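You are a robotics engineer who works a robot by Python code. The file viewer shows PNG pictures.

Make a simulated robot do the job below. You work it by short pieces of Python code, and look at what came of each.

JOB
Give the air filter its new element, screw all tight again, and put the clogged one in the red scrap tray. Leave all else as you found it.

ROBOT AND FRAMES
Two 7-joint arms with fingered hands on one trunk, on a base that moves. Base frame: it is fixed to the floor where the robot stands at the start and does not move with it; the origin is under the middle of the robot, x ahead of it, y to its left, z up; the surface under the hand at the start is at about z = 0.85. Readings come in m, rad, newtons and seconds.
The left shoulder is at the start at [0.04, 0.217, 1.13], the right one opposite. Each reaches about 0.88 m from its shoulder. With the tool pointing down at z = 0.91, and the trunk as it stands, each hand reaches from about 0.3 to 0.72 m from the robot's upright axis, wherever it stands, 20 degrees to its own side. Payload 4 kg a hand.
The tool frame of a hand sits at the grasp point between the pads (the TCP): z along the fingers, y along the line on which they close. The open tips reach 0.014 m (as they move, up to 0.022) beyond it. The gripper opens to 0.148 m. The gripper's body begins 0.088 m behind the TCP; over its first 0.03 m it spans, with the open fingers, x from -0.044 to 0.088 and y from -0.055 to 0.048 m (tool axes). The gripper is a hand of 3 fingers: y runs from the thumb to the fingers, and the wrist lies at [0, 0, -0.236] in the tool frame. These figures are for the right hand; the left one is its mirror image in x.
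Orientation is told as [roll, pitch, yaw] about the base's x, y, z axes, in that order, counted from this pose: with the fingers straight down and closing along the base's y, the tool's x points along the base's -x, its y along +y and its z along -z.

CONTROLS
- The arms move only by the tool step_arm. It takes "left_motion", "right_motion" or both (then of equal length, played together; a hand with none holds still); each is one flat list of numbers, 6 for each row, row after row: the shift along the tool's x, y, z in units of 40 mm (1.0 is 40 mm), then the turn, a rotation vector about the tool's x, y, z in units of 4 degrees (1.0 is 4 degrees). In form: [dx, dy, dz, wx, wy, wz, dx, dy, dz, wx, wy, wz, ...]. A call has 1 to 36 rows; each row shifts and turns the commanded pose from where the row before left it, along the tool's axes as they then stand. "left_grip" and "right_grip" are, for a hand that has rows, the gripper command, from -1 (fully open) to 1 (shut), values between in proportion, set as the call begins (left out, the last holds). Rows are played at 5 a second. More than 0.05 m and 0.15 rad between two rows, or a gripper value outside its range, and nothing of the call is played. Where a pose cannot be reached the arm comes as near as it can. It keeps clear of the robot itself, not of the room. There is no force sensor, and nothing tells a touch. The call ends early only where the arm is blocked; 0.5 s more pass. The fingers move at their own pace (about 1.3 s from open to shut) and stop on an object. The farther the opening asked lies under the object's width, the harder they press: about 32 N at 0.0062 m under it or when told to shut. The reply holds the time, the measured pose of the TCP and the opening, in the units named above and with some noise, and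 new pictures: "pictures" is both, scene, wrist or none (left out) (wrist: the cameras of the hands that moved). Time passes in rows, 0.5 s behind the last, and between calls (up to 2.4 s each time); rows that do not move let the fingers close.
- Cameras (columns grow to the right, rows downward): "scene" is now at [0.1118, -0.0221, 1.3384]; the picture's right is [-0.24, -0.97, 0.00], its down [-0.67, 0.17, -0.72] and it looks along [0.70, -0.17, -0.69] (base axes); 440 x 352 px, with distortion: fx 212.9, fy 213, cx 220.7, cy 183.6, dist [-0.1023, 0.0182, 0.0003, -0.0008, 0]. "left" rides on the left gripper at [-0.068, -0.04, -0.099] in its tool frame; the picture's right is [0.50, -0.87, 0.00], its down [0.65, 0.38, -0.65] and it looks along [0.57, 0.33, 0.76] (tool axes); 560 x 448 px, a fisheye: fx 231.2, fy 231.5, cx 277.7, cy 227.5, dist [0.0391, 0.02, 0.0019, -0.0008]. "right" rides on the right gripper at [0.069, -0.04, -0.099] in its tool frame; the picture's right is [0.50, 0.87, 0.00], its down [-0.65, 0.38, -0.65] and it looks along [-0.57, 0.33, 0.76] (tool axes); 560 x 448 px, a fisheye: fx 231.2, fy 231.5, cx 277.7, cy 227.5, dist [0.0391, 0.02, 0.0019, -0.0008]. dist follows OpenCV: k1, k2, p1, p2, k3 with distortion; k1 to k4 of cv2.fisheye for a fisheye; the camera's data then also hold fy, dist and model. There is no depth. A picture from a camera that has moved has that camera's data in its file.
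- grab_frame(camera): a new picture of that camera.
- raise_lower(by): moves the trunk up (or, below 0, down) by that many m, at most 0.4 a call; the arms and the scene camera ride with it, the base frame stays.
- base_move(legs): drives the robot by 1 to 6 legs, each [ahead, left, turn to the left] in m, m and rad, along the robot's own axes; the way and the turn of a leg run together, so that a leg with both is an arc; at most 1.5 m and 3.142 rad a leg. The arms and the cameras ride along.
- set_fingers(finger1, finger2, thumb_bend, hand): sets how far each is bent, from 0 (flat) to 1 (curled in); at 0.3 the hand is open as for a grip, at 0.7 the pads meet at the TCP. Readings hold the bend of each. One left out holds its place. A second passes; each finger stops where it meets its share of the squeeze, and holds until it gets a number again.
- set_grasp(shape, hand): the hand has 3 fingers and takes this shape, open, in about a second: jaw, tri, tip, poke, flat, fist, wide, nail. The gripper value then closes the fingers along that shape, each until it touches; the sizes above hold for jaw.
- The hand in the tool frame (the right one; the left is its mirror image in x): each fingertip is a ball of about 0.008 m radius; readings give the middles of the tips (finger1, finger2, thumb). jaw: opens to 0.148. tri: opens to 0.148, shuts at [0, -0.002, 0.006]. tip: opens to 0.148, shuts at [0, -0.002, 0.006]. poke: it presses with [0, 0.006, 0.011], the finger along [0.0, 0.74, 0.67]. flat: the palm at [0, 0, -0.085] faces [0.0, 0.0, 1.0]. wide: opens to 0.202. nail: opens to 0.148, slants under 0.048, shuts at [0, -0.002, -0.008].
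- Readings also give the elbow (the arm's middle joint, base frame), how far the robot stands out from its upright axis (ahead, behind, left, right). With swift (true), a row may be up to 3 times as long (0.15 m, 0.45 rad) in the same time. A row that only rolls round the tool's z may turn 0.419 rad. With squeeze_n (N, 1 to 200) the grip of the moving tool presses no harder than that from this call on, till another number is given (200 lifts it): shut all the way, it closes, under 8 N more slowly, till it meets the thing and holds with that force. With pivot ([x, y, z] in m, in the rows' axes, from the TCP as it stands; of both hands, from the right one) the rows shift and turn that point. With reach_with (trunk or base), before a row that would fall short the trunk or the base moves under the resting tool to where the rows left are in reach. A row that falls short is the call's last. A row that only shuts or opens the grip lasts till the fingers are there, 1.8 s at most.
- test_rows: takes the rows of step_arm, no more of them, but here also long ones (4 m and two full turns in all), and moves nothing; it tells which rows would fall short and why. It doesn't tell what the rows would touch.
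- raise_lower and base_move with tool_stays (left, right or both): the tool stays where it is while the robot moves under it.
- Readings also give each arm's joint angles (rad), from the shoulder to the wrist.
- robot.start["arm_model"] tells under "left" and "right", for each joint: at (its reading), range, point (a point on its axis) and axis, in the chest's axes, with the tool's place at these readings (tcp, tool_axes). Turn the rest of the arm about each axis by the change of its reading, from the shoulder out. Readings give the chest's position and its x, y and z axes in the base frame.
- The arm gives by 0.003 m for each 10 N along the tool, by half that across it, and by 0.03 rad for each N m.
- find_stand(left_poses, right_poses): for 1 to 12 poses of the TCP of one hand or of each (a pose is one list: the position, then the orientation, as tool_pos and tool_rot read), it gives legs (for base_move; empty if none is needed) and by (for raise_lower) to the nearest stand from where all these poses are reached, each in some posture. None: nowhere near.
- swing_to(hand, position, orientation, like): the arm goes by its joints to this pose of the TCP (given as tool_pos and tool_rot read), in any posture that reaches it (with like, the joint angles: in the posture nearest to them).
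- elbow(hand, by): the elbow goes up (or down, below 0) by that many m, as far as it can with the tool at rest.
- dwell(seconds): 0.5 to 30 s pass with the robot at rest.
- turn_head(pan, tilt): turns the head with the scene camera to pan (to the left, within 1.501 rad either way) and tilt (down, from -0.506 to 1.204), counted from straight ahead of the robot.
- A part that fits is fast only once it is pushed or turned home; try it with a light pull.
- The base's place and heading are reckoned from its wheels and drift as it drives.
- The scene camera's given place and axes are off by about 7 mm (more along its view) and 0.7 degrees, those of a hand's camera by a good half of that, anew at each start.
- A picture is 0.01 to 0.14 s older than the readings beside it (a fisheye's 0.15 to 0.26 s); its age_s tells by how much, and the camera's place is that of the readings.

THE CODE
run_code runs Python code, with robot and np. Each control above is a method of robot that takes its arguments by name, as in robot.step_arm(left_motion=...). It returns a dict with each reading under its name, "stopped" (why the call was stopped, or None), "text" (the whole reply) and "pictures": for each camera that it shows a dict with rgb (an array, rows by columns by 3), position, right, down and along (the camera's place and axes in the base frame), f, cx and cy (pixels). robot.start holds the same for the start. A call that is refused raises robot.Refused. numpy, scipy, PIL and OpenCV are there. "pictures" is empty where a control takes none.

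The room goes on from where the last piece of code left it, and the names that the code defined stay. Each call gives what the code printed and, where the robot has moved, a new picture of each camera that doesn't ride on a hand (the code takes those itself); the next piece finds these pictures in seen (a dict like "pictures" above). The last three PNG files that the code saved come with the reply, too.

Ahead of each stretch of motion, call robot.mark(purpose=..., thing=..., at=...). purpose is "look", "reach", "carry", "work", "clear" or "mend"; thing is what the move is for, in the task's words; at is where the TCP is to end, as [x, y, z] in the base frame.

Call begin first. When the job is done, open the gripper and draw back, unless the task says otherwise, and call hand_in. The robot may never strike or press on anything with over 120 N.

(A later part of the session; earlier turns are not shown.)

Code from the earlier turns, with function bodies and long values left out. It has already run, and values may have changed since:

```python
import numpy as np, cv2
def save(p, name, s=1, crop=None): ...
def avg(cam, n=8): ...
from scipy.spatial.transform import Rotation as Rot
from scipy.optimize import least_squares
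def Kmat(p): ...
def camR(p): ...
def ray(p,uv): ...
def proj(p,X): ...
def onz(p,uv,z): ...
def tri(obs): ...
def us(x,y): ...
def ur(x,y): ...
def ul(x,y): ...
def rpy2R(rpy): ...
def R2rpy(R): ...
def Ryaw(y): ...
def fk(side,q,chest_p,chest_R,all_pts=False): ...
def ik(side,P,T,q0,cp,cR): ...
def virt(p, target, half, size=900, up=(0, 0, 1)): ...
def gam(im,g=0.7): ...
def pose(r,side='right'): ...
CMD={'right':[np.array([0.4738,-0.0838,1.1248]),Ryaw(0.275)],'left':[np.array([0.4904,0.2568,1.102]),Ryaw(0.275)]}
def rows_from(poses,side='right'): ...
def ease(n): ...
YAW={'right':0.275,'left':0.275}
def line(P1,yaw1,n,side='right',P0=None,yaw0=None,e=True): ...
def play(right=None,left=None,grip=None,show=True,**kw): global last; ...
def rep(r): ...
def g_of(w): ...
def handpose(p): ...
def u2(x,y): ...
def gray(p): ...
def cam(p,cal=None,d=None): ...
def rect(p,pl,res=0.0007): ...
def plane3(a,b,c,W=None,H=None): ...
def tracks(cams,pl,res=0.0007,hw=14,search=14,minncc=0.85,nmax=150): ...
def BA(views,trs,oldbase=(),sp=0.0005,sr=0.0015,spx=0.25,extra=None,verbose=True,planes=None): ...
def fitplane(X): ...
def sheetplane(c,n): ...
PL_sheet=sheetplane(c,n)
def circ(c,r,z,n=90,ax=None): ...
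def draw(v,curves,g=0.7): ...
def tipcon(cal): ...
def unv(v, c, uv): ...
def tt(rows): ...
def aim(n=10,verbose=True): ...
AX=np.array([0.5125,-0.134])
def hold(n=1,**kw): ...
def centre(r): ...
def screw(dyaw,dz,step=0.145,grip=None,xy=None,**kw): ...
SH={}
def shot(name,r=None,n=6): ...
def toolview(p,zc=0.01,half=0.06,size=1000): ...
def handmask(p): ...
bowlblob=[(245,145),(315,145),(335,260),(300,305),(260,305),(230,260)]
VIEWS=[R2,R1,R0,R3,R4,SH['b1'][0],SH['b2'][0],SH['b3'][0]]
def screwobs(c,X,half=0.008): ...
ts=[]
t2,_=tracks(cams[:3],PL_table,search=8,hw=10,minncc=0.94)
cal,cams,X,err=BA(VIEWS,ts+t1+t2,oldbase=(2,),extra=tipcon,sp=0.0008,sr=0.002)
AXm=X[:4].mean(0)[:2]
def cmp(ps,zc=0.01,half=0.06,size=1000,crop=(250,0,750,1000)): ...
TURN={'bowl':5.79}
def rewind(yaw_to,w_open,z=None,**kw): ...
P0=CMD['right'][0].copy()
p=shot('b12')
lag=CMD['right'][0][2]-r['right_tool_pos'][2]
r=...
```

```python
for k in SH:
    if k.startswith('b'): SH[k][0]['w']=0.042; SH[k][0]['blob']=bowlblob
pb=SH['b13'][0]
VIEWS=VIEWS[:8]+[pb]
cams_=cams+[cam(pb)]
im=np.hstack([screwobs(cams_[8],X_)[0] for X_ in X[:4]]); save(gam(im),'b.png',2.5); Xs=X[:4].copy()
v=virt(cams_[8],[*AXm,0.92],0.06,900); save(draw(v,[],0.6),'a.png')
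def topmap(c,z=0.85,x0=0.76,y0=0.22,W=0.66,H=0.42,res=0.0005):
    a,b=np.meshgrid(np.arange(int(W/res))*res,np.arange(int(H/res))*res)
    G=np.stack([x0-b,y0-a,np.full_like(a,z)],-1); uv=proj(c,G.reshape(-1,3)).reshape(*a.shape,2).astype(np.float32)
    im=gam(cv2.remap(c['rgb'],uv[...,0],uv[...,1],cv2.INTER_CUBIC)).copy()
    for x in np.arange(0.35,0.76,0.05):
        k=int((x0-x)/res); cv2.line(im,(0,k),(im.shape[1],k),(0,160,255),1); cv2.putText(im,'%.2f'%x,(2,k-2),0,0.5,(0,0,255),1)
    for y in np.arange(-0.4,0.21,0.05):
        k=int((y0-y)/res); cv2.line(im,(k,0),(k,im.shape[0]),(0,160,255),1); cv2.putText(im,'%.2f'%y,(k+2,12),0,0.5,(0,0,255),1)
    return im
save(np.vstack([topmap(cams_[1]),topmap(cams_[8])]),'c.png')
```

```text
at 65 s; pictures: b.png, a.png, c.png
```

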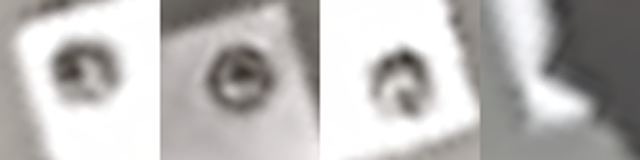

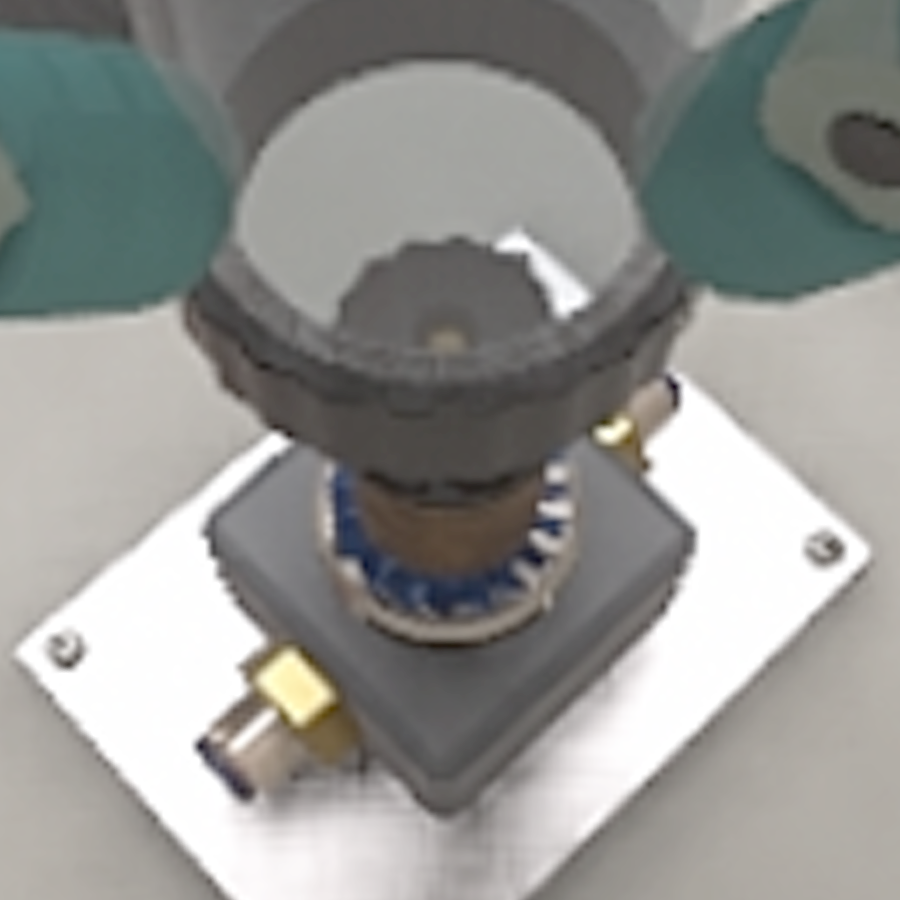

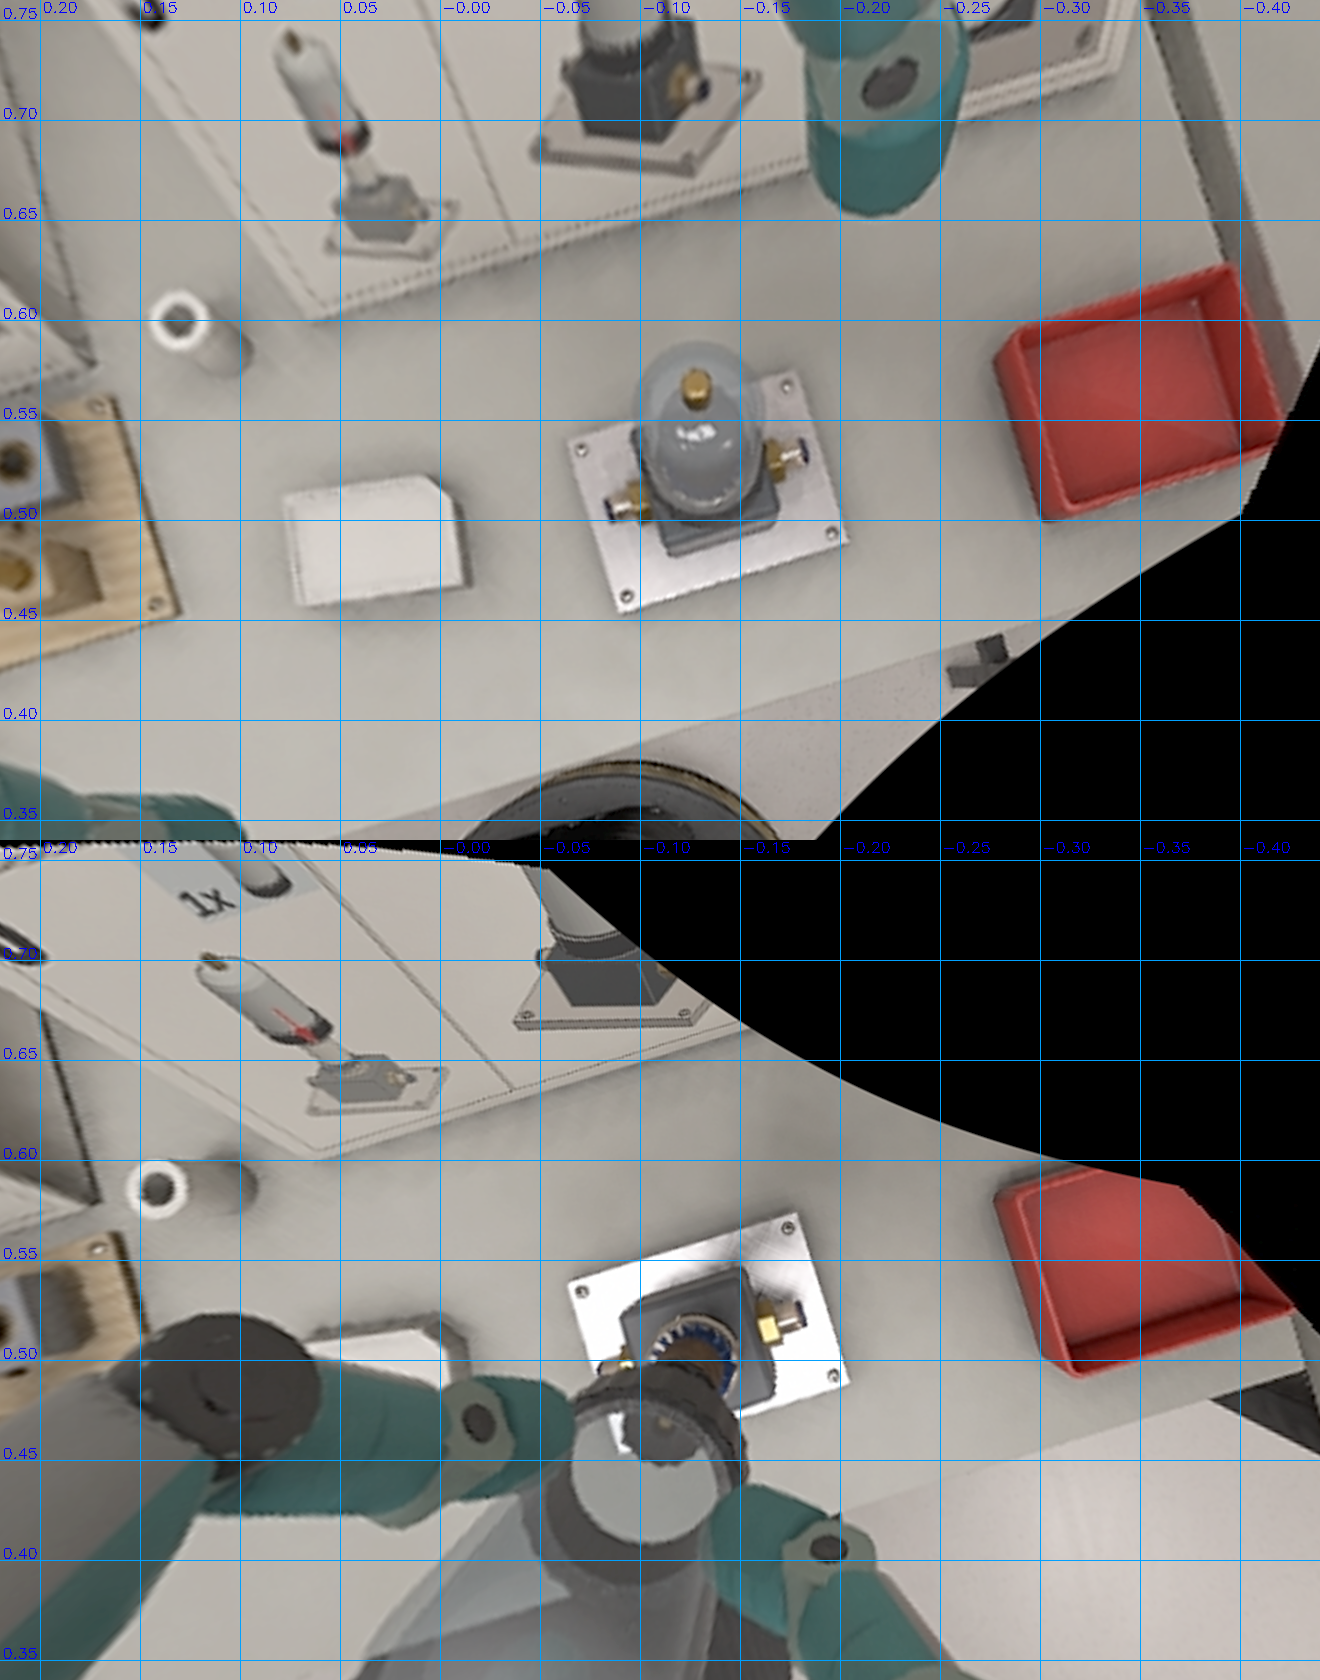

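```python
for k,(x,y) in enumerate(((86,73),(240,79),(399,83))):
    ts[k][1][8]=proj(cams_[8],Xs[k]+[-(y-79.5)*1e-4,-(x-160*k-79.5)*1e-4,0])
t1,_=tracks(cams_,PL_sheet,search=8,hw=12)
cal,cams,X,err=BA(VIEWS,ts+t1+t2,oldbase=(2,),extra=tipcon,sp=0.0008,sr=0.002)
CAL=cal.copy(); Xs=X[:4].copy(); print(Xs,Xs.mean(0),err[:4])
def tcirc(p,r,z,c=(0,0),n=70):
    P,T=handpose(p); return P+circ(c,r,z,n)@T.T
v=toolview(pb,0.02,0.05,1000)
save(draw(v,[tcirc(pb,0.026,0.0455),tcirc(pb,0.026,0.0335),tcirc(pb,0.0205,0.0455)],0.6),'a.png')
print('el',tri([(cams[1],u2(610,454)),(cams[0],u2(886,360)),(cams[2],ur(121,556)),(cams[3],u2(1012,401)),(cams[8],u2(201,366))]))
print('tray corner',tri([(cams[1],proj(cams_[1],[0.76-521*0.0005,0.22-1042*0.0005,0.85])),(cams[8],proj(cams_[8],[0.76-(1356-840)*0.0005,0.22-1042*0.0005,0.85]))]))
print('sheet corner',tri([(cams[1],u2(570,418)),(cams[2],ur(222,615)),(cams[8],u2(245,302)),(cams[7],u2(985,221)),(cams[3],u2(916,400))]))
```

```text
it 27 cal mm/mrad [ 1.66 -1.73 -0.08 -2.83 -1.4   2.14] sd [0.52 0.51 3.   1.19 1.18 4.66] median err 0.086 n>1px 6 of 199
  view 0 [ 0.04  1.23 -0.53 -0.13  0.51  1.94] 165
  view 1 [-0.85 -0.4   0.09  1.11 -0.72  0.06] 147
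  view 2 [-0.96 -0.25 -0.29  0.82  2.38 -0.32] 109
  view 3 [ 0.98  0.05  0.09  0.11 -0.61  4.1 ] 40
  view 4 [ 0.42  0.25 -0.72 -0.72  1.2   1.78] 42
  view 5 [-0.02 -1.36 -0.1   0.02 -0.29 -4.95] 43
  view 6 [-0.5   0.54 -0.2   0.27  0.31 -0.12] 2
  view 7 [ 0.03 -0.45  0.89 -1.18 -1.17 -4.42] 49
  view 8 [-0.06  0.17  0.77  0.   -0.39  1.34] 30
[[ 0.5345 -0.0718  0.8539]
 [ 0.5663 -0.1736  0.8531]
 [ 0.4935 -0.1961  0.853 ]
 [ 0.4616 -0.0945  0.8574]] [ 0.514  -0.134   0.8543] [0.4184 0.3663 0.4654 0.2755]
el (array([0.5852, 0.1087, 0.8793]), [array([ 0.19, -0.17]), array([-0.13,  0.23]), array([0.1 , 0.12]), array([-0.18, -0.01]), array([-0.01, -0.02])])
tray corner (array([ 0.5006, -0.3032,  0.8454]), [array([-0.13, -0.07]), array([-0.17,  0.05])])
sheet corner (array([0.5983, 0.0636, 0.8502]), [array([-0.59, -0.32]), array([0.24, 0.06]), array([-0.23, -0.22]), array([-0.99, -0.5 ]), array([1.19, 0.25])])
at 65 s; pictures: a.png
```

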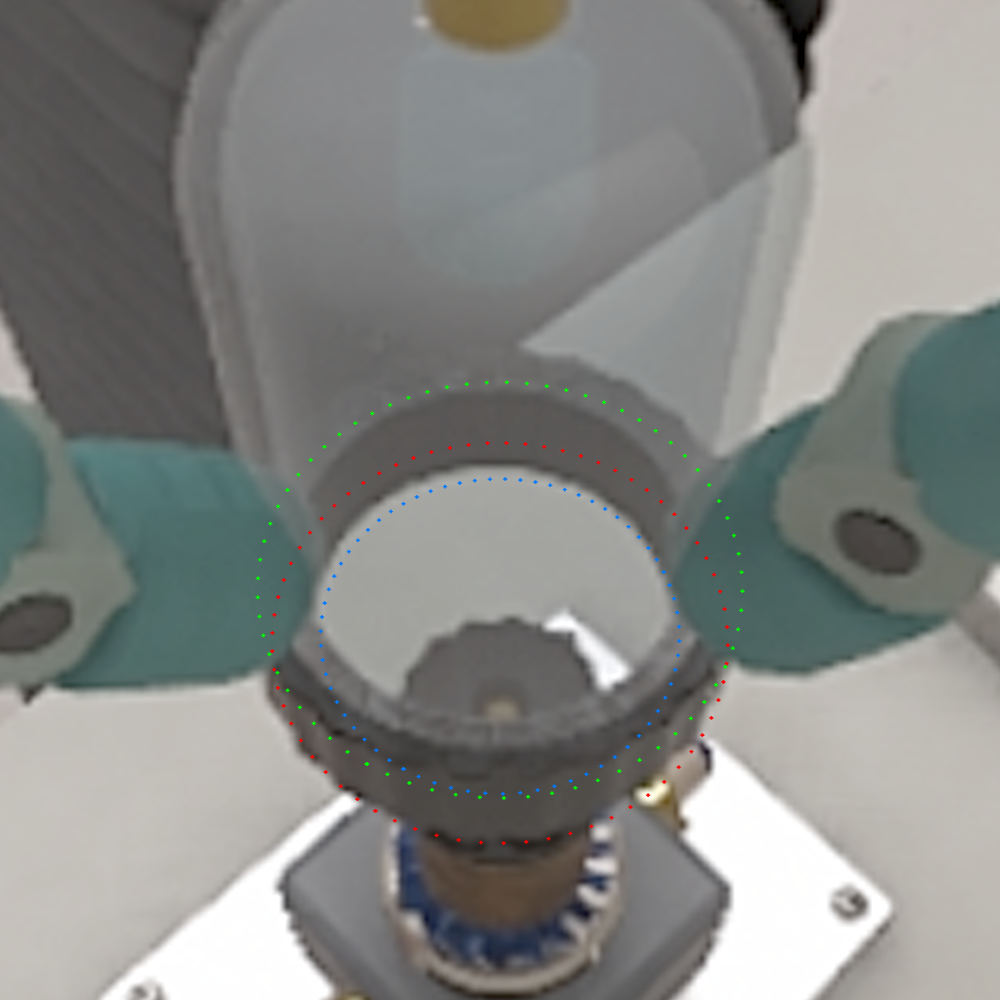

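```python
def spline(way,n,yaw1,yaw0=None,smooth=0.25):
    # rounded polyline from the current aim through way, eased in time
    pts=np.array([CMD['right'][0]]+[np.array(w,float) for w in way]); yaw0=YAW['right'] if yaw0 is None else yaw0
    out=[pts[0]]
    for i in range(1,len(pts)-1):
        a,b,c=pts[i-1],pts[i],pts[i+1]; d=min(np.linalg.norm(b-a),np.linalg.norm(c-b))*smooth*1.6
        p0=b+(a-b)/np.linalg.norm(a-b)*d; p2=b+(c-b)/np.linalg.norm(c-b)*d
        for t in np.linspace(0,1,12): out.append((1-t)**2*p0+2*t*(1-t)*b+t*t*p2)
    out.append(pts[-1]); out=np.array(out); L=np.r_[0,np.cumsum(np.linalg.norm(np.diff(out,axis=0),axis=1))]
    s=ease(n); u=np.arange(1,n+1)/n
    return [(np.array([np.interp(k*L[-1],L,out[:,j]) for j in range(3)]), yaw0+(yaw1-yaw0)*w) for k,w in zip(s,u)]
BOWL=np.array([0.565,-0.022])
robot.mark(purpose='carry',thing='bowl (set it on the table)',at=[*BOWL,0.892])
pl=spline([[*BOWL,1.015],[*BOWL,0.902]],13,0.35)
pl+=[(np.array([*BOWL,z]),0.35) for z in (0.898,0.895,0.892)]
print(tt(rows_from([(p,Ryaw(y)) for p,y in pl]))['text'])
r=play(pl); p=shot('b14')
save(cmp([SH['b13'][0],p],crop=(100,0,900,1000)),'a.png'); save(p,'r.png',2)
```

```text
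every row is in reach
right fingertips at the last pose, as now bent (base frame): [[0.537, -0.018, 0.885], [0.582, 0.0, 0.885], [0.573, -0.046, 0.885]]
t 68.6 stopped None | P [ 0.563  -0.0204  0.8909] yaw cmd 0.350 dP mm [-2.   1.6 -1.1] dR [-0.004 -0.     0.008]
   w 0.0421 bend [0.6, 0.6, 0.59] tips [[0.0231, 0.0129, 0.0049], [-0.0234, 0.0141, 0.0047], [0.0002, -0.0265, 0.0047]] q [1.464, 0.613, -1.408, 1.735, -2.351, 2.08, 1.894]
b14 cam-derived hand [ 0.5643 -0.0214  0.8901] [-0.0054  0.0021  0.3568]
at 69 s; pictures: scene, a.png, r.png
```

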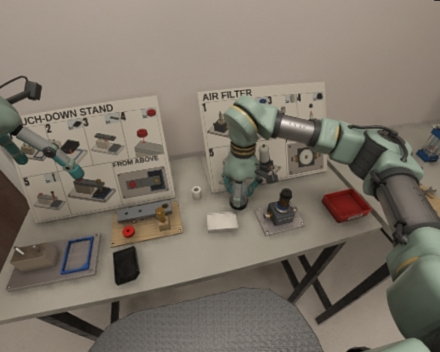

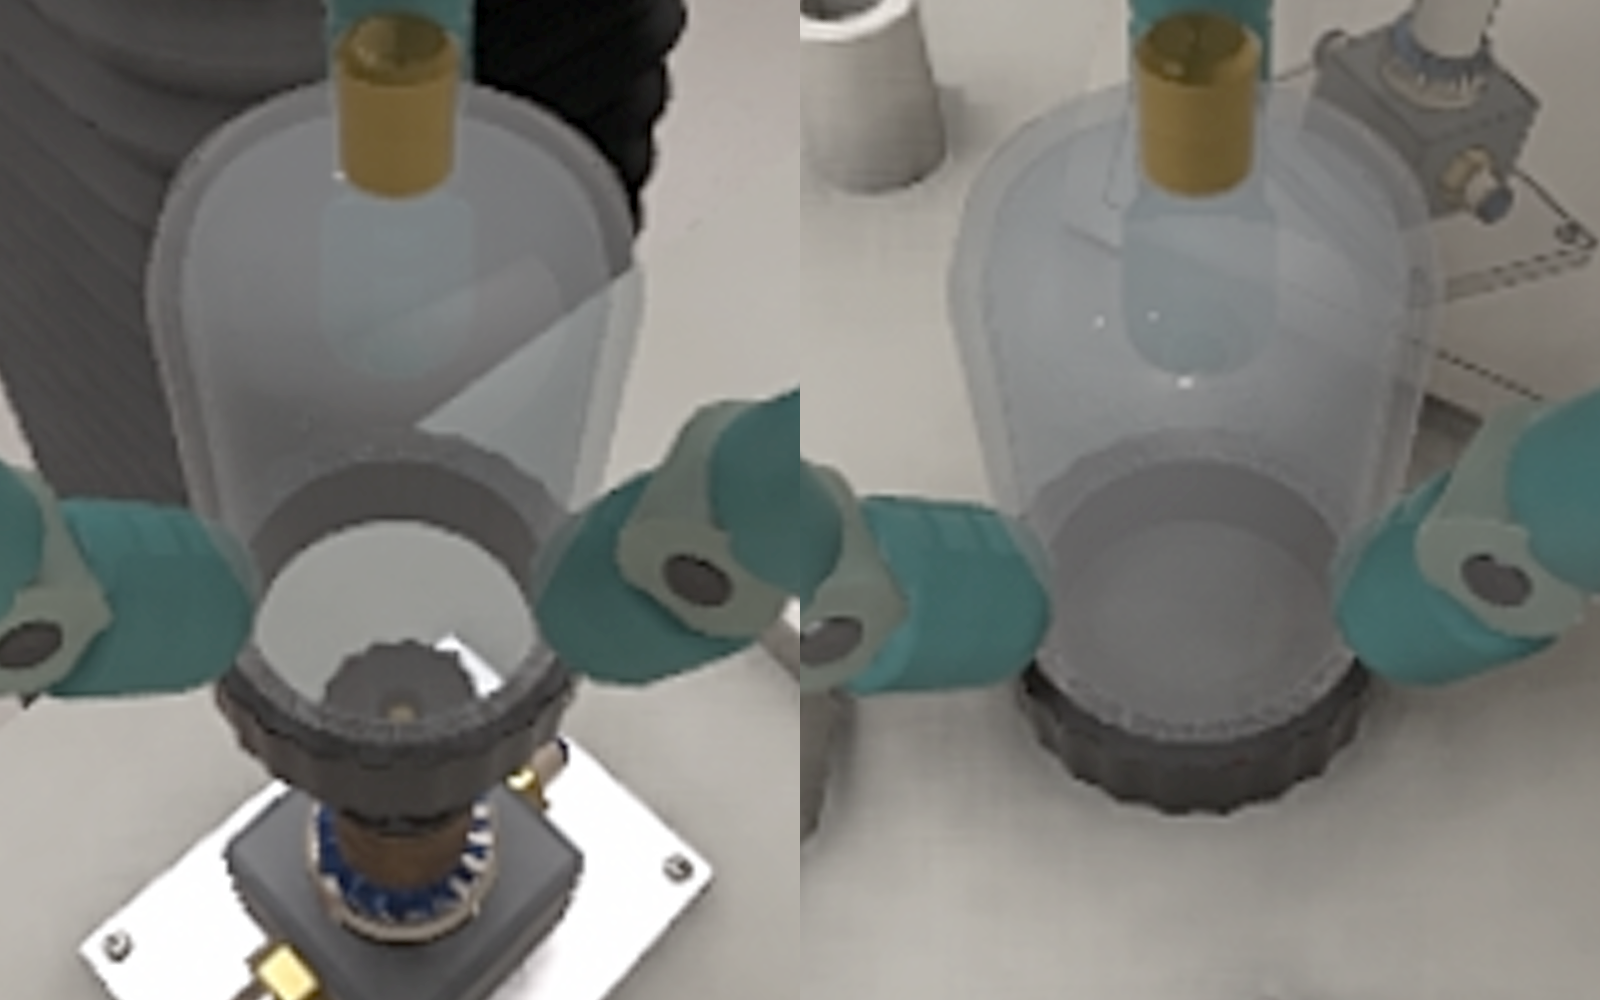

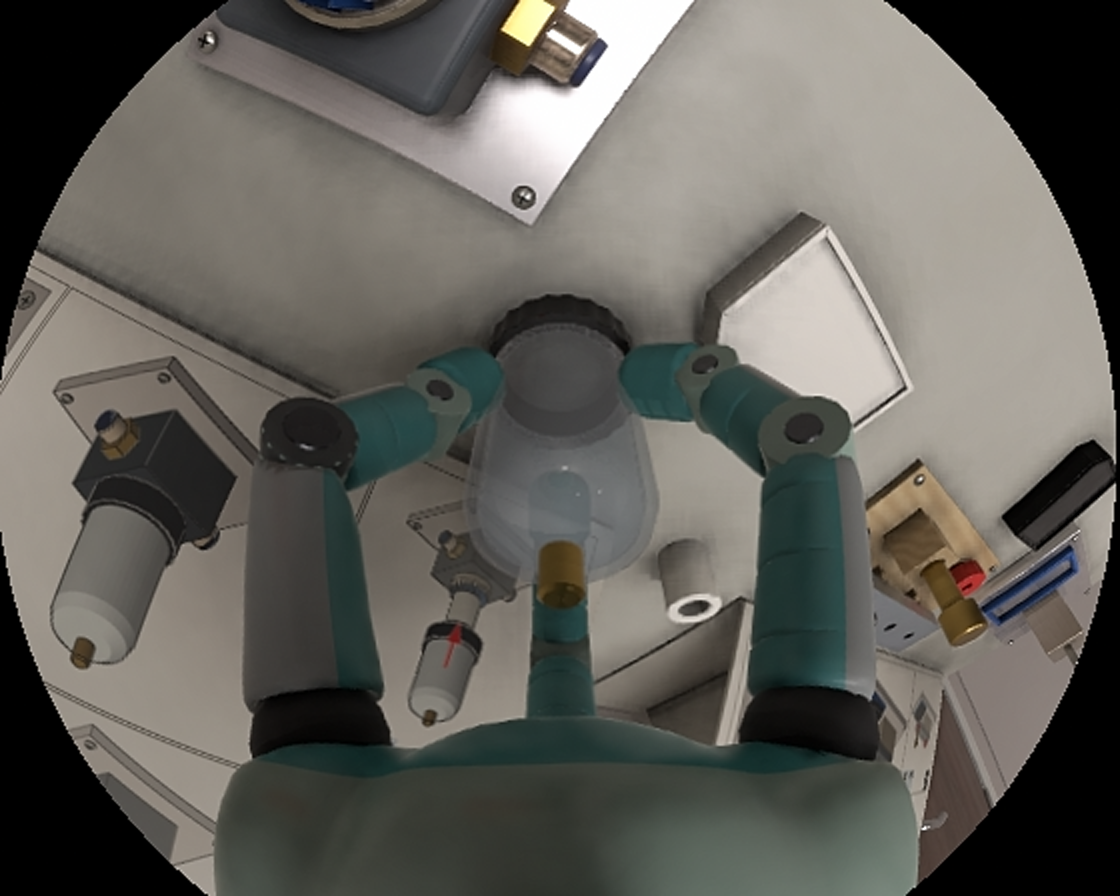

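```python
pc=SH['b14'][0]; pc['w']=0.042; pc['blob']=bowlblob
VIEWS=VIEWS[:9]+[pc]; cams_=cams+[cam(pc)]
ts[0][1][9]=np.array(u2(524,197)); ts[1][1][9]=np.array(u2(208,41))
t1,_=tracks(cams_,PL_sheet,search=8,hw=12)
cal,cams,X,err=BA(VIEWS,ts+t1+t2,oldbase=(2,),extra=tipcon,sp=0.0008,sr=0.002)
CAL=cal.copy(); Xs=X[:4].copy(); print(Xs,Xs.mean(0),err[:4])
E,res=tri([(cams[1],u2(610,454)),(cams[0],u2(886,360)),(cams[2],ur(121,556)),(cams[3],u2(1012,401)),(cams[8],u2(201,366)),(cams[9],u2(694,608))]); print(E,res)
ims=[]
for i in (9,3,8):
    v=virt(cams[i],[E[0],E[1],0.863],0.03,600)
    ims.append(draw(v,[circ(E,0.012,E[2],50),circ(E,0.012,0.846,50),circ(E,0.0065,E[2],30)]))
save(np.hstack(ims),'a.png')
```

```text
it 38 cal mm/mrad [ 1.53 -1.54 -0.12 -3.05 -1.4   3.56] sd [0.43 0.42 3.   1.15 1.13 3.85] median err 0.092 n>1px 5 of 207
  view 0 [-0.06  1.11 -0.65 -0.47  0.55  1.87] 169
  view 1 [-0.74 -0.61 -0.07  0.7  -0.62 -0.04] 151
  view 2 [-1.07 -0.31 -0.46  0.58  2.27 -0.31] 114
  view 3 [ 0.92 -0.07  0.13 -0.05 -0.34  3.92] 45
  view 4 [ 0.33  0.14 -0.75 -0.86  1.11  1.65] 46
  view 5 [-0.1  -1.63 -0.06 -0.35 -0.32 -5.47] 47
  view 6 [-0.47  0.52 -0.07  0.26  0.27 -0.16] 2
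  view 7 [-0.01 -0.46  0.76 -1.29 -1.44 -4.63] 53
  view 8 [ 0.08  0.1   0.75 -0.29 -0.33  0.77] 34
  view 9 [0.11 0.91 0.41 1.11 0.28 1.58] 25
[[ 0.5344 -0.0719  0.8542]
 [ 0.5661 -0.1738  0.8533]
 [ 0.4934 -0.196   0.8535]
 [ 0.4618 -0.0945  0.8572]] [ 0.5139 -0.1341  0.8545] [0.5324 0.4109 0.5581 0.2967]
[0.5855 0.1082 0.8794] [array([ 0.2 , -0.17]), array([-0.12,  0.22]), array([0.1 , 0.11]), array([-0.21, -0.1 ]), array([ 0.03, -0.02]), array([-0.12,  0.17])]
at 69 s; pictures: a.png
```

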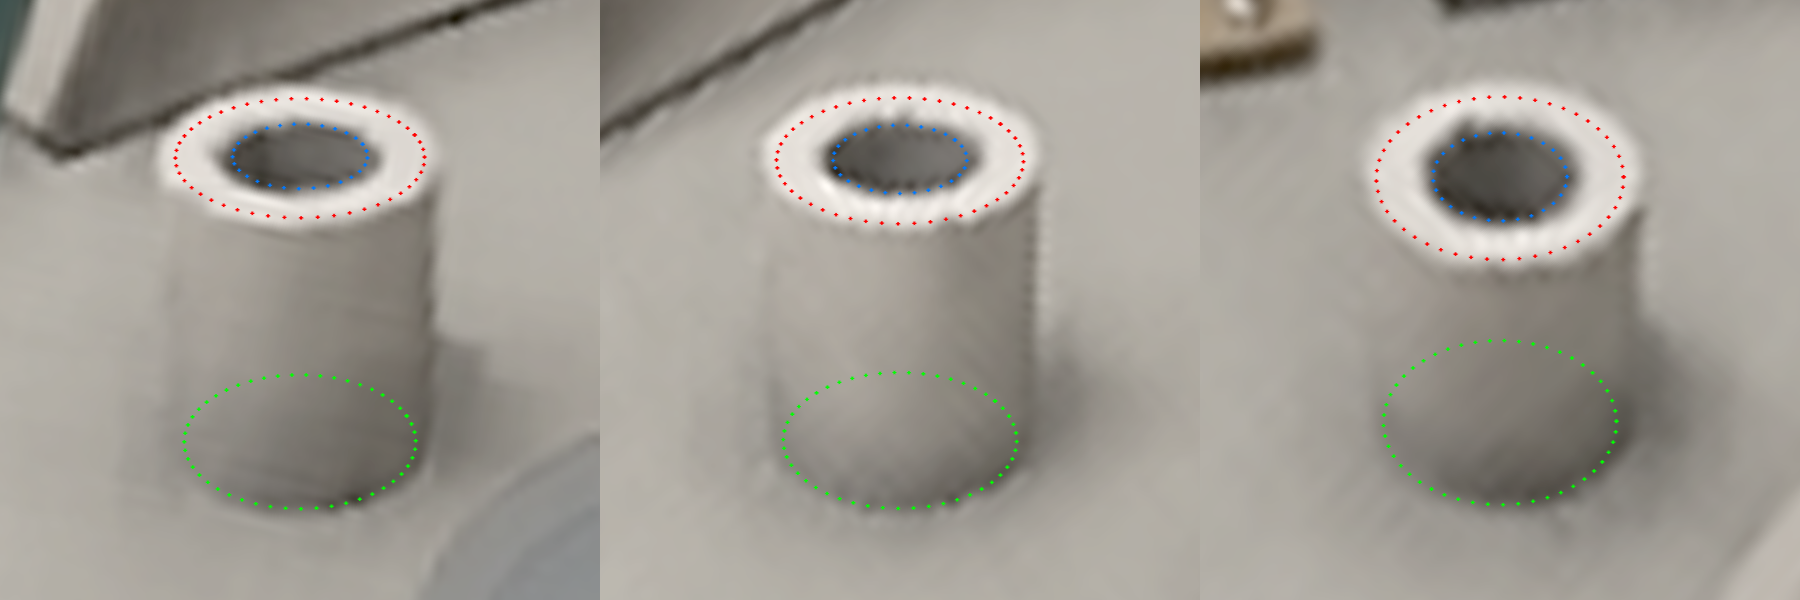

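```python
r=play([(np.array([*BOWL,0.8905]),0.35)]); p=shot('b15')
robot.mark(purpose='clear',thing='bowl',at=[*BOWL,1.0])
r=hold(grip=g_of(0.068)); p2=shot('b16')
save(cmp([SH['b14'][0],p,p2],crop=(200,0,800,1000)),'a.png')
```

```text
t 68.8 stopped None | P [ 0.563  -0.0204  0.8908] yaw cmd 0.350 dP mm [-2.   1.6  0.3] dR [-0.004 -0.     0.008]
   w 0.0421 bend [0.6, 0.6, 0.59] tips [[0.023, 0.014, 0.0054], [-0.0234, 0.0141, 0.0047], [0.0002, -0.0265, 0.0047]] q [1.464, 0.611, -1.408, 1.735, -2.351, 2.08, 1.894]
b15 cam-derived hand [ 0.5644 -0.0215  0.8901] [-0.0057  0.0008  0.3571]
t 70.0 stopped None | P [ 0.5649 -0.0204  0.8887] yaw cmd 0.350 dP mm [-0.1  1.6 -1.8] dR [-0.005  0.001  0.008]
   w 0.0676 bend [0.51, 0.52, 0.52] tips [[0.0364, 0.0213, 0.0063], [-0.0354, 0.0208, 0.0062], [-0.0003, -0.0423, 0.0059]] q [1.457, 0.613, -1.408, 1.733, -2.353, 2.075, 1.892]
b16 cam-derived hand [ 0.5654 -0.0198  0.8875] [-0.004   0.0047  0.3592]
at 70 s; pictures: scene, a.png
```

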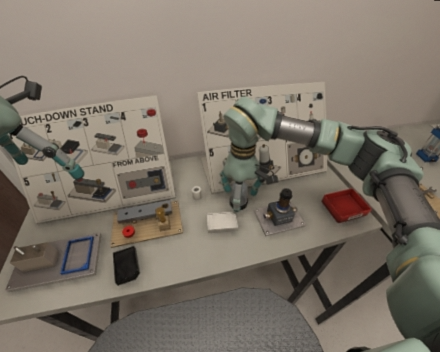

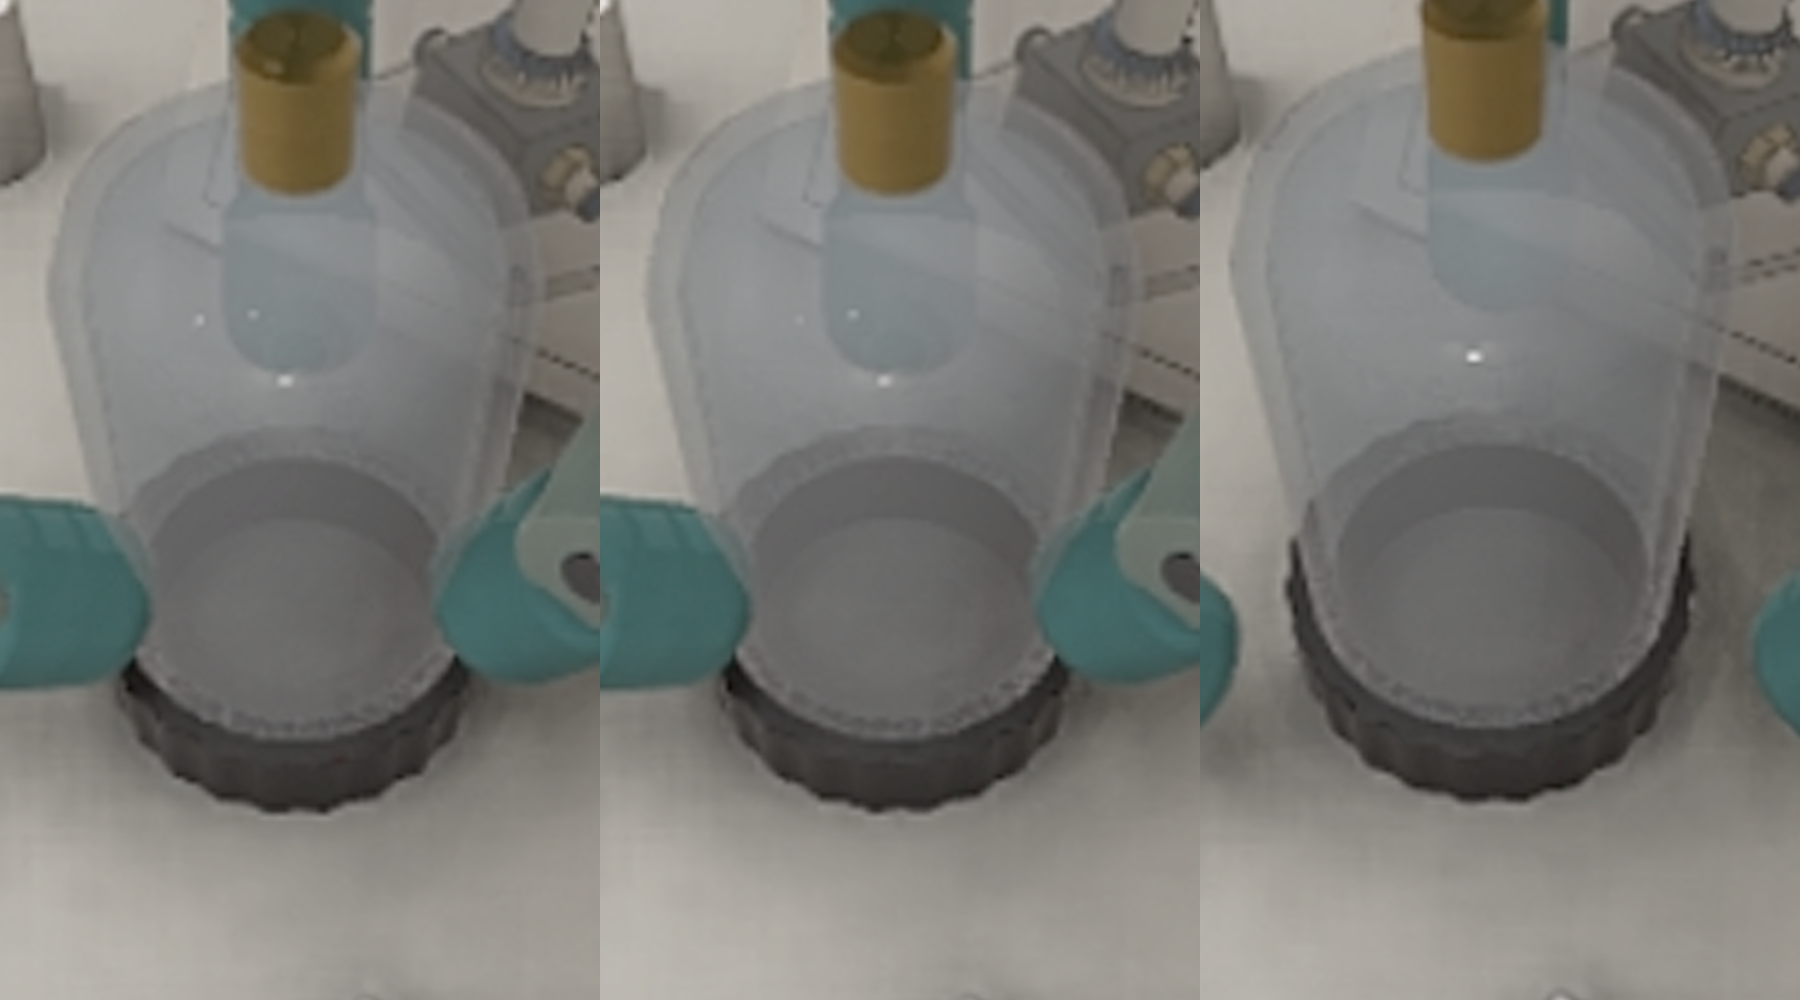

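```python
robot.mark(purpose='reach',thing='black nut on the element',at=[*AX,0.985])
pl=spline([[*BOWL,1.0],[*AX,1.0],[*AX,0.98]],14,-0.75)
# keep the yaw until the fingers are above the bowl's wall
ys=np.interp(np.arange(14),[0,2,13],[0.35,0.30,-0.75]); pl=[(p,y) for (p,_),y in zip(pl,ys)]
for p_,y in pl: print(p_,round(y,2))
r=play(pl); p=shot('n0'); p['w']=0.068
c=cam(p); v=virt(c,[*AXm,0.925],0.045,1000)
save(draw(v,[],0.55),'a.png'); save(p,'r.png',2)
```

```text
[ 0.565  -0.022   0.8986] 0.35
[ 0.565  -0.022   0.9106] 0.32
[ 0.565  -0.022   0.9259] 0.3
[ 0.565 -0.022  0.944] 0.2
[ 0.5648 -0.0224  0.964 ] 0.11
[ 0.562  -0.0283  0.984 ] 0.01
[ 0.5547 -0.0439  0.997 ] -0.08
[ 0.5455 -0.0635  1.    ] -0.18
[ 0.5365 -0.0828  1.    ] -0.27
[ 0.528 -0.101  1.   ] -0.37
[ 0.5203 -0.1173  1.    ] -0.46
[ 0.5139 -0.131   0.999 ] -0.56
[ 0.5125 -0.134   0.9881] -0.65
[ 0.5125 -0.134   0.98  ] -0.75
t 73.4 stopped None | P [ 0.5147 -0.1334  0.9787] yaw cmd -0.750 dP mm [ 2.2  0.6 -1.3] dR [-0.006 -0.     0.006]
   w 0.0676 bend [0.52, 0.52, 0.52] tips [[0.0359, 0.0213, 0.0054], [-0.0354, 0.0208, 0.0062], [-0.0003, -0.0423, 0.0059]] q [1.506, 0.909, -1.18, 2.03, -2.389, 2.433, 2.787]
n0 cam-derived hand [ 0.5141 -0.1337  0.9769] [-0.0052 -0.0012 -0.7443]
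at 73 s; pictures: scene, a.png, r.png
```

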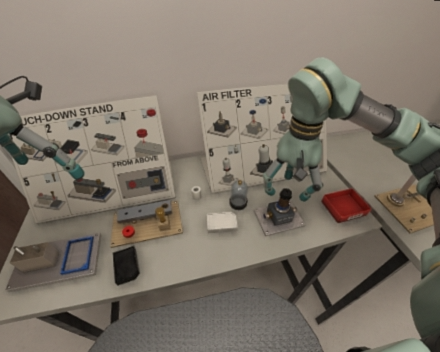

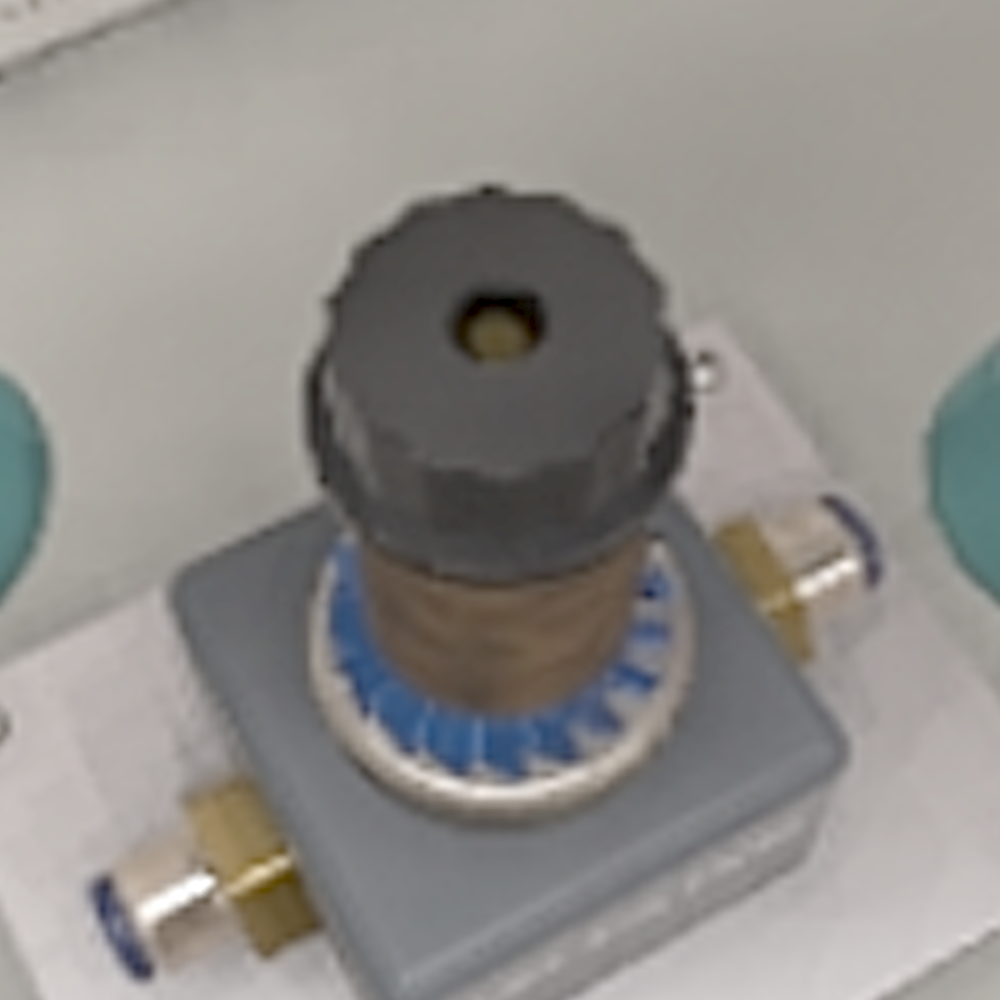

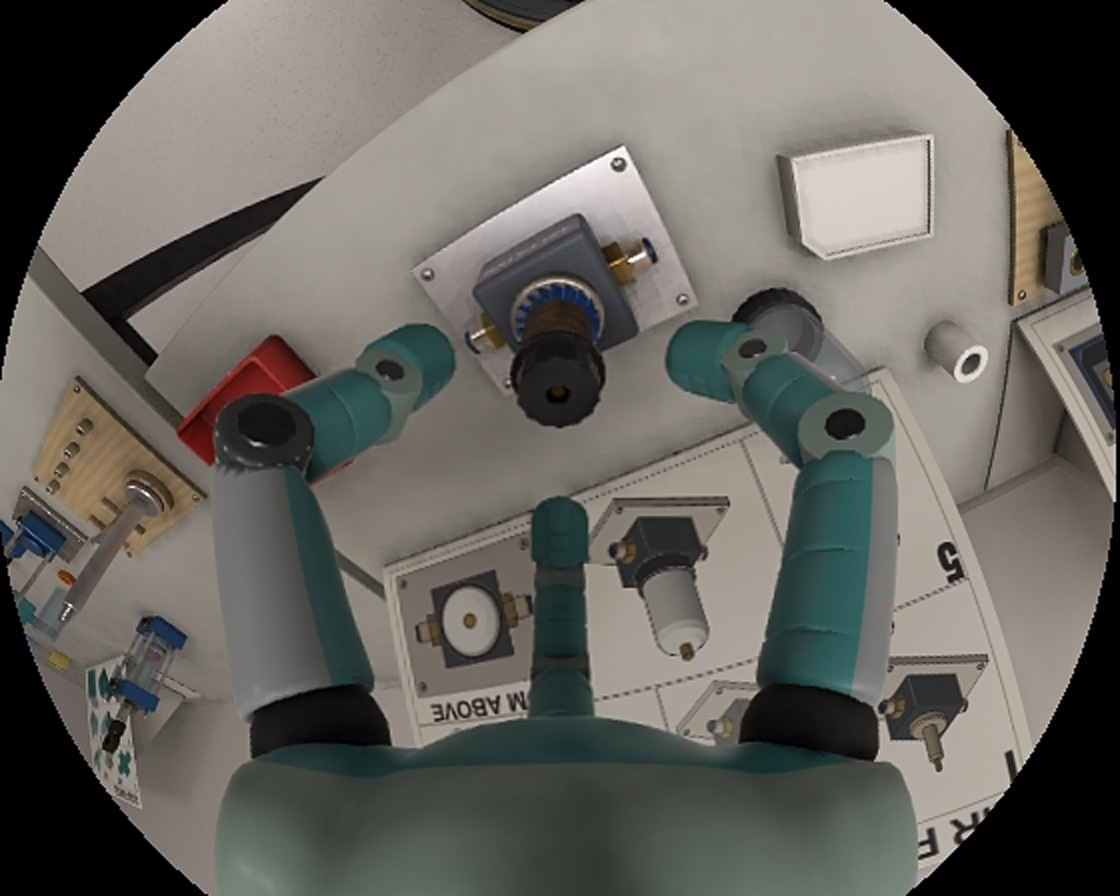

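```python
c_,n_,s_=fitplane(X[4:4+len(t1)][err[4:4+len(t1)]<0.7]); PL_sheet=sheetplane(c_,n_); print(c_,n_,s_)
MAPC=list(cams); MAPR=[rect(c,PL_sheet) for c in MAPC]
AXm=Xs.mean(0)[:2]; print(AXm)
# reference patches on the sheet
def build_patches(hw=12):
    out=[]; o,u,v,_,_=PL_sheet; res=0.0007
    for i in (9,7,5,3,8,0,1):
        g,m,uv=MAPR[i]; g=cv2.GaussianBlur(g,(0,0),1.2); m=cv2.erode(m,np.ones((2*hw+3,2*hw+3),np.uint8))
        mm=m.copy(); B=45; mm[:B]=0; mm[-B:]=0; mm[:,:B]=0; mm[:,-B:]=0
        for (x,y,_,_) in out: cv2.circle(mm,(x,y),14,0,-1)
        pts=cv2.goodFeaturesToTrack(g,120,0.04,16,mask=mm,blockSize=9)
        if pts is None: continue
        for x,y in pts[:,0].astype(int): out.append((int(x),int(y),g[y-hw:y+hw+1,x-hw:x+hw+1].copy(),o+x*res*u+y*res*v))
    return out
PATCH=build_patches(); print(len(PATCH))
def ringfit(c,Xc):
    im,G,uv=screwobs(c,Xc,0.008); g=cv2.cvtColor(im,cv2.COLOR_RGB2GRAY).astype(np.float32)
    yy,xx=np.mgrid[:41,:41]-20; rr=np.hypot(xx,yy)*0.25
    tp=(-np.exp(-((rr-2.7)/0.6)**2)).astype(np.float32); msk=((rr>1.9)&(rr<4.6)).astype(np.float32)
    cc=cv2.matchTemplate(g,tp,cv2.TM_CCOEFF_NORMED,mask=msk); cc=np.nan_to_num(cc,nan=0,posinf=0,neginf=0)
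    cu=cv2.resize(cc,None,fx=5,fy=5,interpolation=cv2.INTER_CUBIC); k=np.unravel_index(cu.argmax(),cu.shape)
    y,x=(k[0]+.5)/5-.5+20-31.5,(k[1]+.5)/5-.5+20-31.5
    return proj(c,Xc+[-y*0.00025,-x*0.00025,0]),cu[k]
def localize(p,verbose=True,more=()):
    d=np.zeros(6); hw=12; o,u,v,_,_=PL_sheet; res=0.0007
    for search in (12,5):
        c=cam(p,CAL,d); g,m,uv=rect(c,PL_sheet); g=cv2.GaussianBlur(g,(0,0),1.2); m=cv2.erode(m,np.ones((2*hw+3,2*hw+3),np.uint8))
        XX=[];UV=[];W=[]; B=hw+search
        for x,y,tp,X_ in PATCH:
            if m[y,x]==0: continue
            cc=cv2.matchTemplate(g[y-B:y+B+1,x-B:x+B+1],tp,cv2.TM_CCOEFF_NORMED); k=np.unravel_index(cc.argmax(),cc.shape)
            if cc[k]<0.85 or min(k)==0 or max(k)==2*search: continue
            w=cc[k[0]-1:k[0]+2,k[1]-1:k[1]+2].astype(float); gr=np.array([w[1,2]-w[1,0],w[2,1]-w[0,1]])/2
            h=(w[2,2]+w[0,0]-w[0,2]-w[2,0])/4; Hh=np.array([[w[1,2]+w[1,0]-2*w[1,1],h],[h,w[2,1]+w[0,1]-2*w[1,1]]])
            if np.linalg.eigvalsh(-Hh)[0]<0.005: continue
            dd=-np.linalg.solve(Hh,gr)
            if abs(dd).max()>1: continue
            XX.append(X_); UV.append(proj(c,o+(x+k[1]-search+dd[0])*res*u+(y+k[0]-search+dd[1])*res*v)); W.append(0.3)
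        ns=len(XX); hm=handmask(p); sc=[]
        for Xc in Xs:
            q=proj(c,Xc)
            if not(8<q[0]<552 and 8<q[1]<440) or hm[int(q[1]),int(q[0])]==0: continue
            uv_,s=ringfit(c,Xc); sc.append(round(float(s),2))
            if s>0.72: XX.append(Xc); UV.append(uv_); W.append(0.25)
        for X_,uv_,w_ in more: XX.append(X_); UV.append(uv_); W.append(w_)
        XX=np.array(XX).reshape(-1,3); UV=np.array(UV).reshape(-1,2); W=np.array(W)
        def f(d):
            e=((np.atleast_2d(proj(cam(p,CAL,d),XX))-UV)/W[:,None]).ravel() if len(XX) else np.zeros(0)
            return np.r_[np.sign(e)*np.sqrt(4*np.log1p(e**2/4)),d/np.array([.001]*3+[.003]*3)]
        d=least_squares(f,d,x_scale=1e-3).x
    c=cam(p,CAL,d); P,T=handpose(p); P=P+d[:3]; T=Rot.from_rotvec(d[3:]).as_matrix()@T
    if verbose:
        e=np.linalg.norm(np.atleast_2d(proj(c,XX))-UV,axis=1) if len(XX) else np.zeros(1)
        print('loc: n',ns,'screws',sc,np.round(e[ns:],2),'med',np.median(e).round(2),'| hand',P,'tilt',Rot.from_matrix(T@Ryaw(R2rpy(T)[2]).T).as_rotvec()[:2].round(4),'yaw',R2rpy(T)[2].round(4),'| hand-axis mm',np.round((P[:2]-AXm)*1000,2))
    c['P']=P; c['T']=T
    return c
cn0=localize(SH['n0'][0])
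for k in ('b4','b7','b10','b5','b8','b11','b6','b9'):
    print(k,end=' '); localize(SH[k][0])
v=virt(cn0,[*AXm,0.925],0.045,1000)
save(draw(v,[circ(AXm,0.013,0.955),circ(AXm,0.0155,0.942),circ(AXm,0.0133,0.905),circ(AXm,0.0205,0.899),circ(AXm,0.0205,0.893),circ(AXm,0.0035,0.955,30)],0.55),'a.png')
```

```text
[ 0.7074 -0.1161  0.9404] [ 0.8278  0.2532 -0.5006] 0.0002743395558499028
[ 0.5139 -0.1341]
155
loc: n 47 screws [0.79, 0.18, 0.7, 0.88] [0.1  0.21] med 0.09 | hand [ 0.5151 -0.1337  0.9776] tilt [-0.0022  0.0031] yaw -0.738 | hand-axis mm [1.18 0.34]
b4 loc: n 30 screws [0.76, 0.65, 0.9] [0.06 0.01] med 0.06 | hand [ 0.5135 -0.1341  0.9426] tilt [ 0.001  -0.0004] yaw -0.748 | hand-axis mm [-0.38 -0.06]
b7 loc: n 29 screws [0.8, 0.65, 0.91] [0.03 0.07] med 0.07 | hand [ 0.5132 -0.1347  0.9434] tilt [-0.      0.0027] yaw -0.7432 | hand-axis mm [-0.76 -0.63]
b10 loc: n 30 screws [0.82, 0.65, 0.92] [0.02 0.04] med 0.07 | hand [ 0.5133 -0.1343  0.9423] tilt [-0.0022  0.0017] yaw -0.74 | hand-axis mm [-0.6  -0.28]
b5 loc: n 12 screws [0.86, 0.84, 0.87] [0.5  0.22 0.27] med 0.11 | hand [ 0.5148 -0.1344  0.9439] tilt [0.0015 0.0024] yaw 2.1512 | hand-axis mm [ 0.87 -0.35]
b8 loc: n 13 screws [0.85, 0.84, 0.85] [0.45 0.15 0.44] med 0.13 | hand [ 0.5155 -0.1341  0.9447] tilt [-0.0012  0.0004] yaw 2.1555 | hand-axis mm [ 1.55 -0.01]
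b11 loc: n 13 screws [0.85, 0.84, 0.86] [0.58 0.07 0.31] med 0.1 | hand [ 0.5146 -0.1348  0.9464] tilt [-0.0007  0.003 ] yaw 2.1478 | hand-axis mm [ 0.65 -0.72]
b6 loc: n 40 screws [0.84, 0.89] [0.3  0.02] med 0.06 | hand [ 0.5136 -0.1342  0.945 ] tilt [0.0016 0.0028] yaw -1.2332 | hand-axis mm [-0.37 -0.13]
b9 loc: n 39 screws [0.81, 0.91] [0.31 0.07] med 0.06 | hand [ 0.513  -0.1342  0.9457] tilt [0.002  0.0032] yaw -1.229 | hand-axis mm [-0.88 -0.17]
at 73 s; pictures: a.png
```

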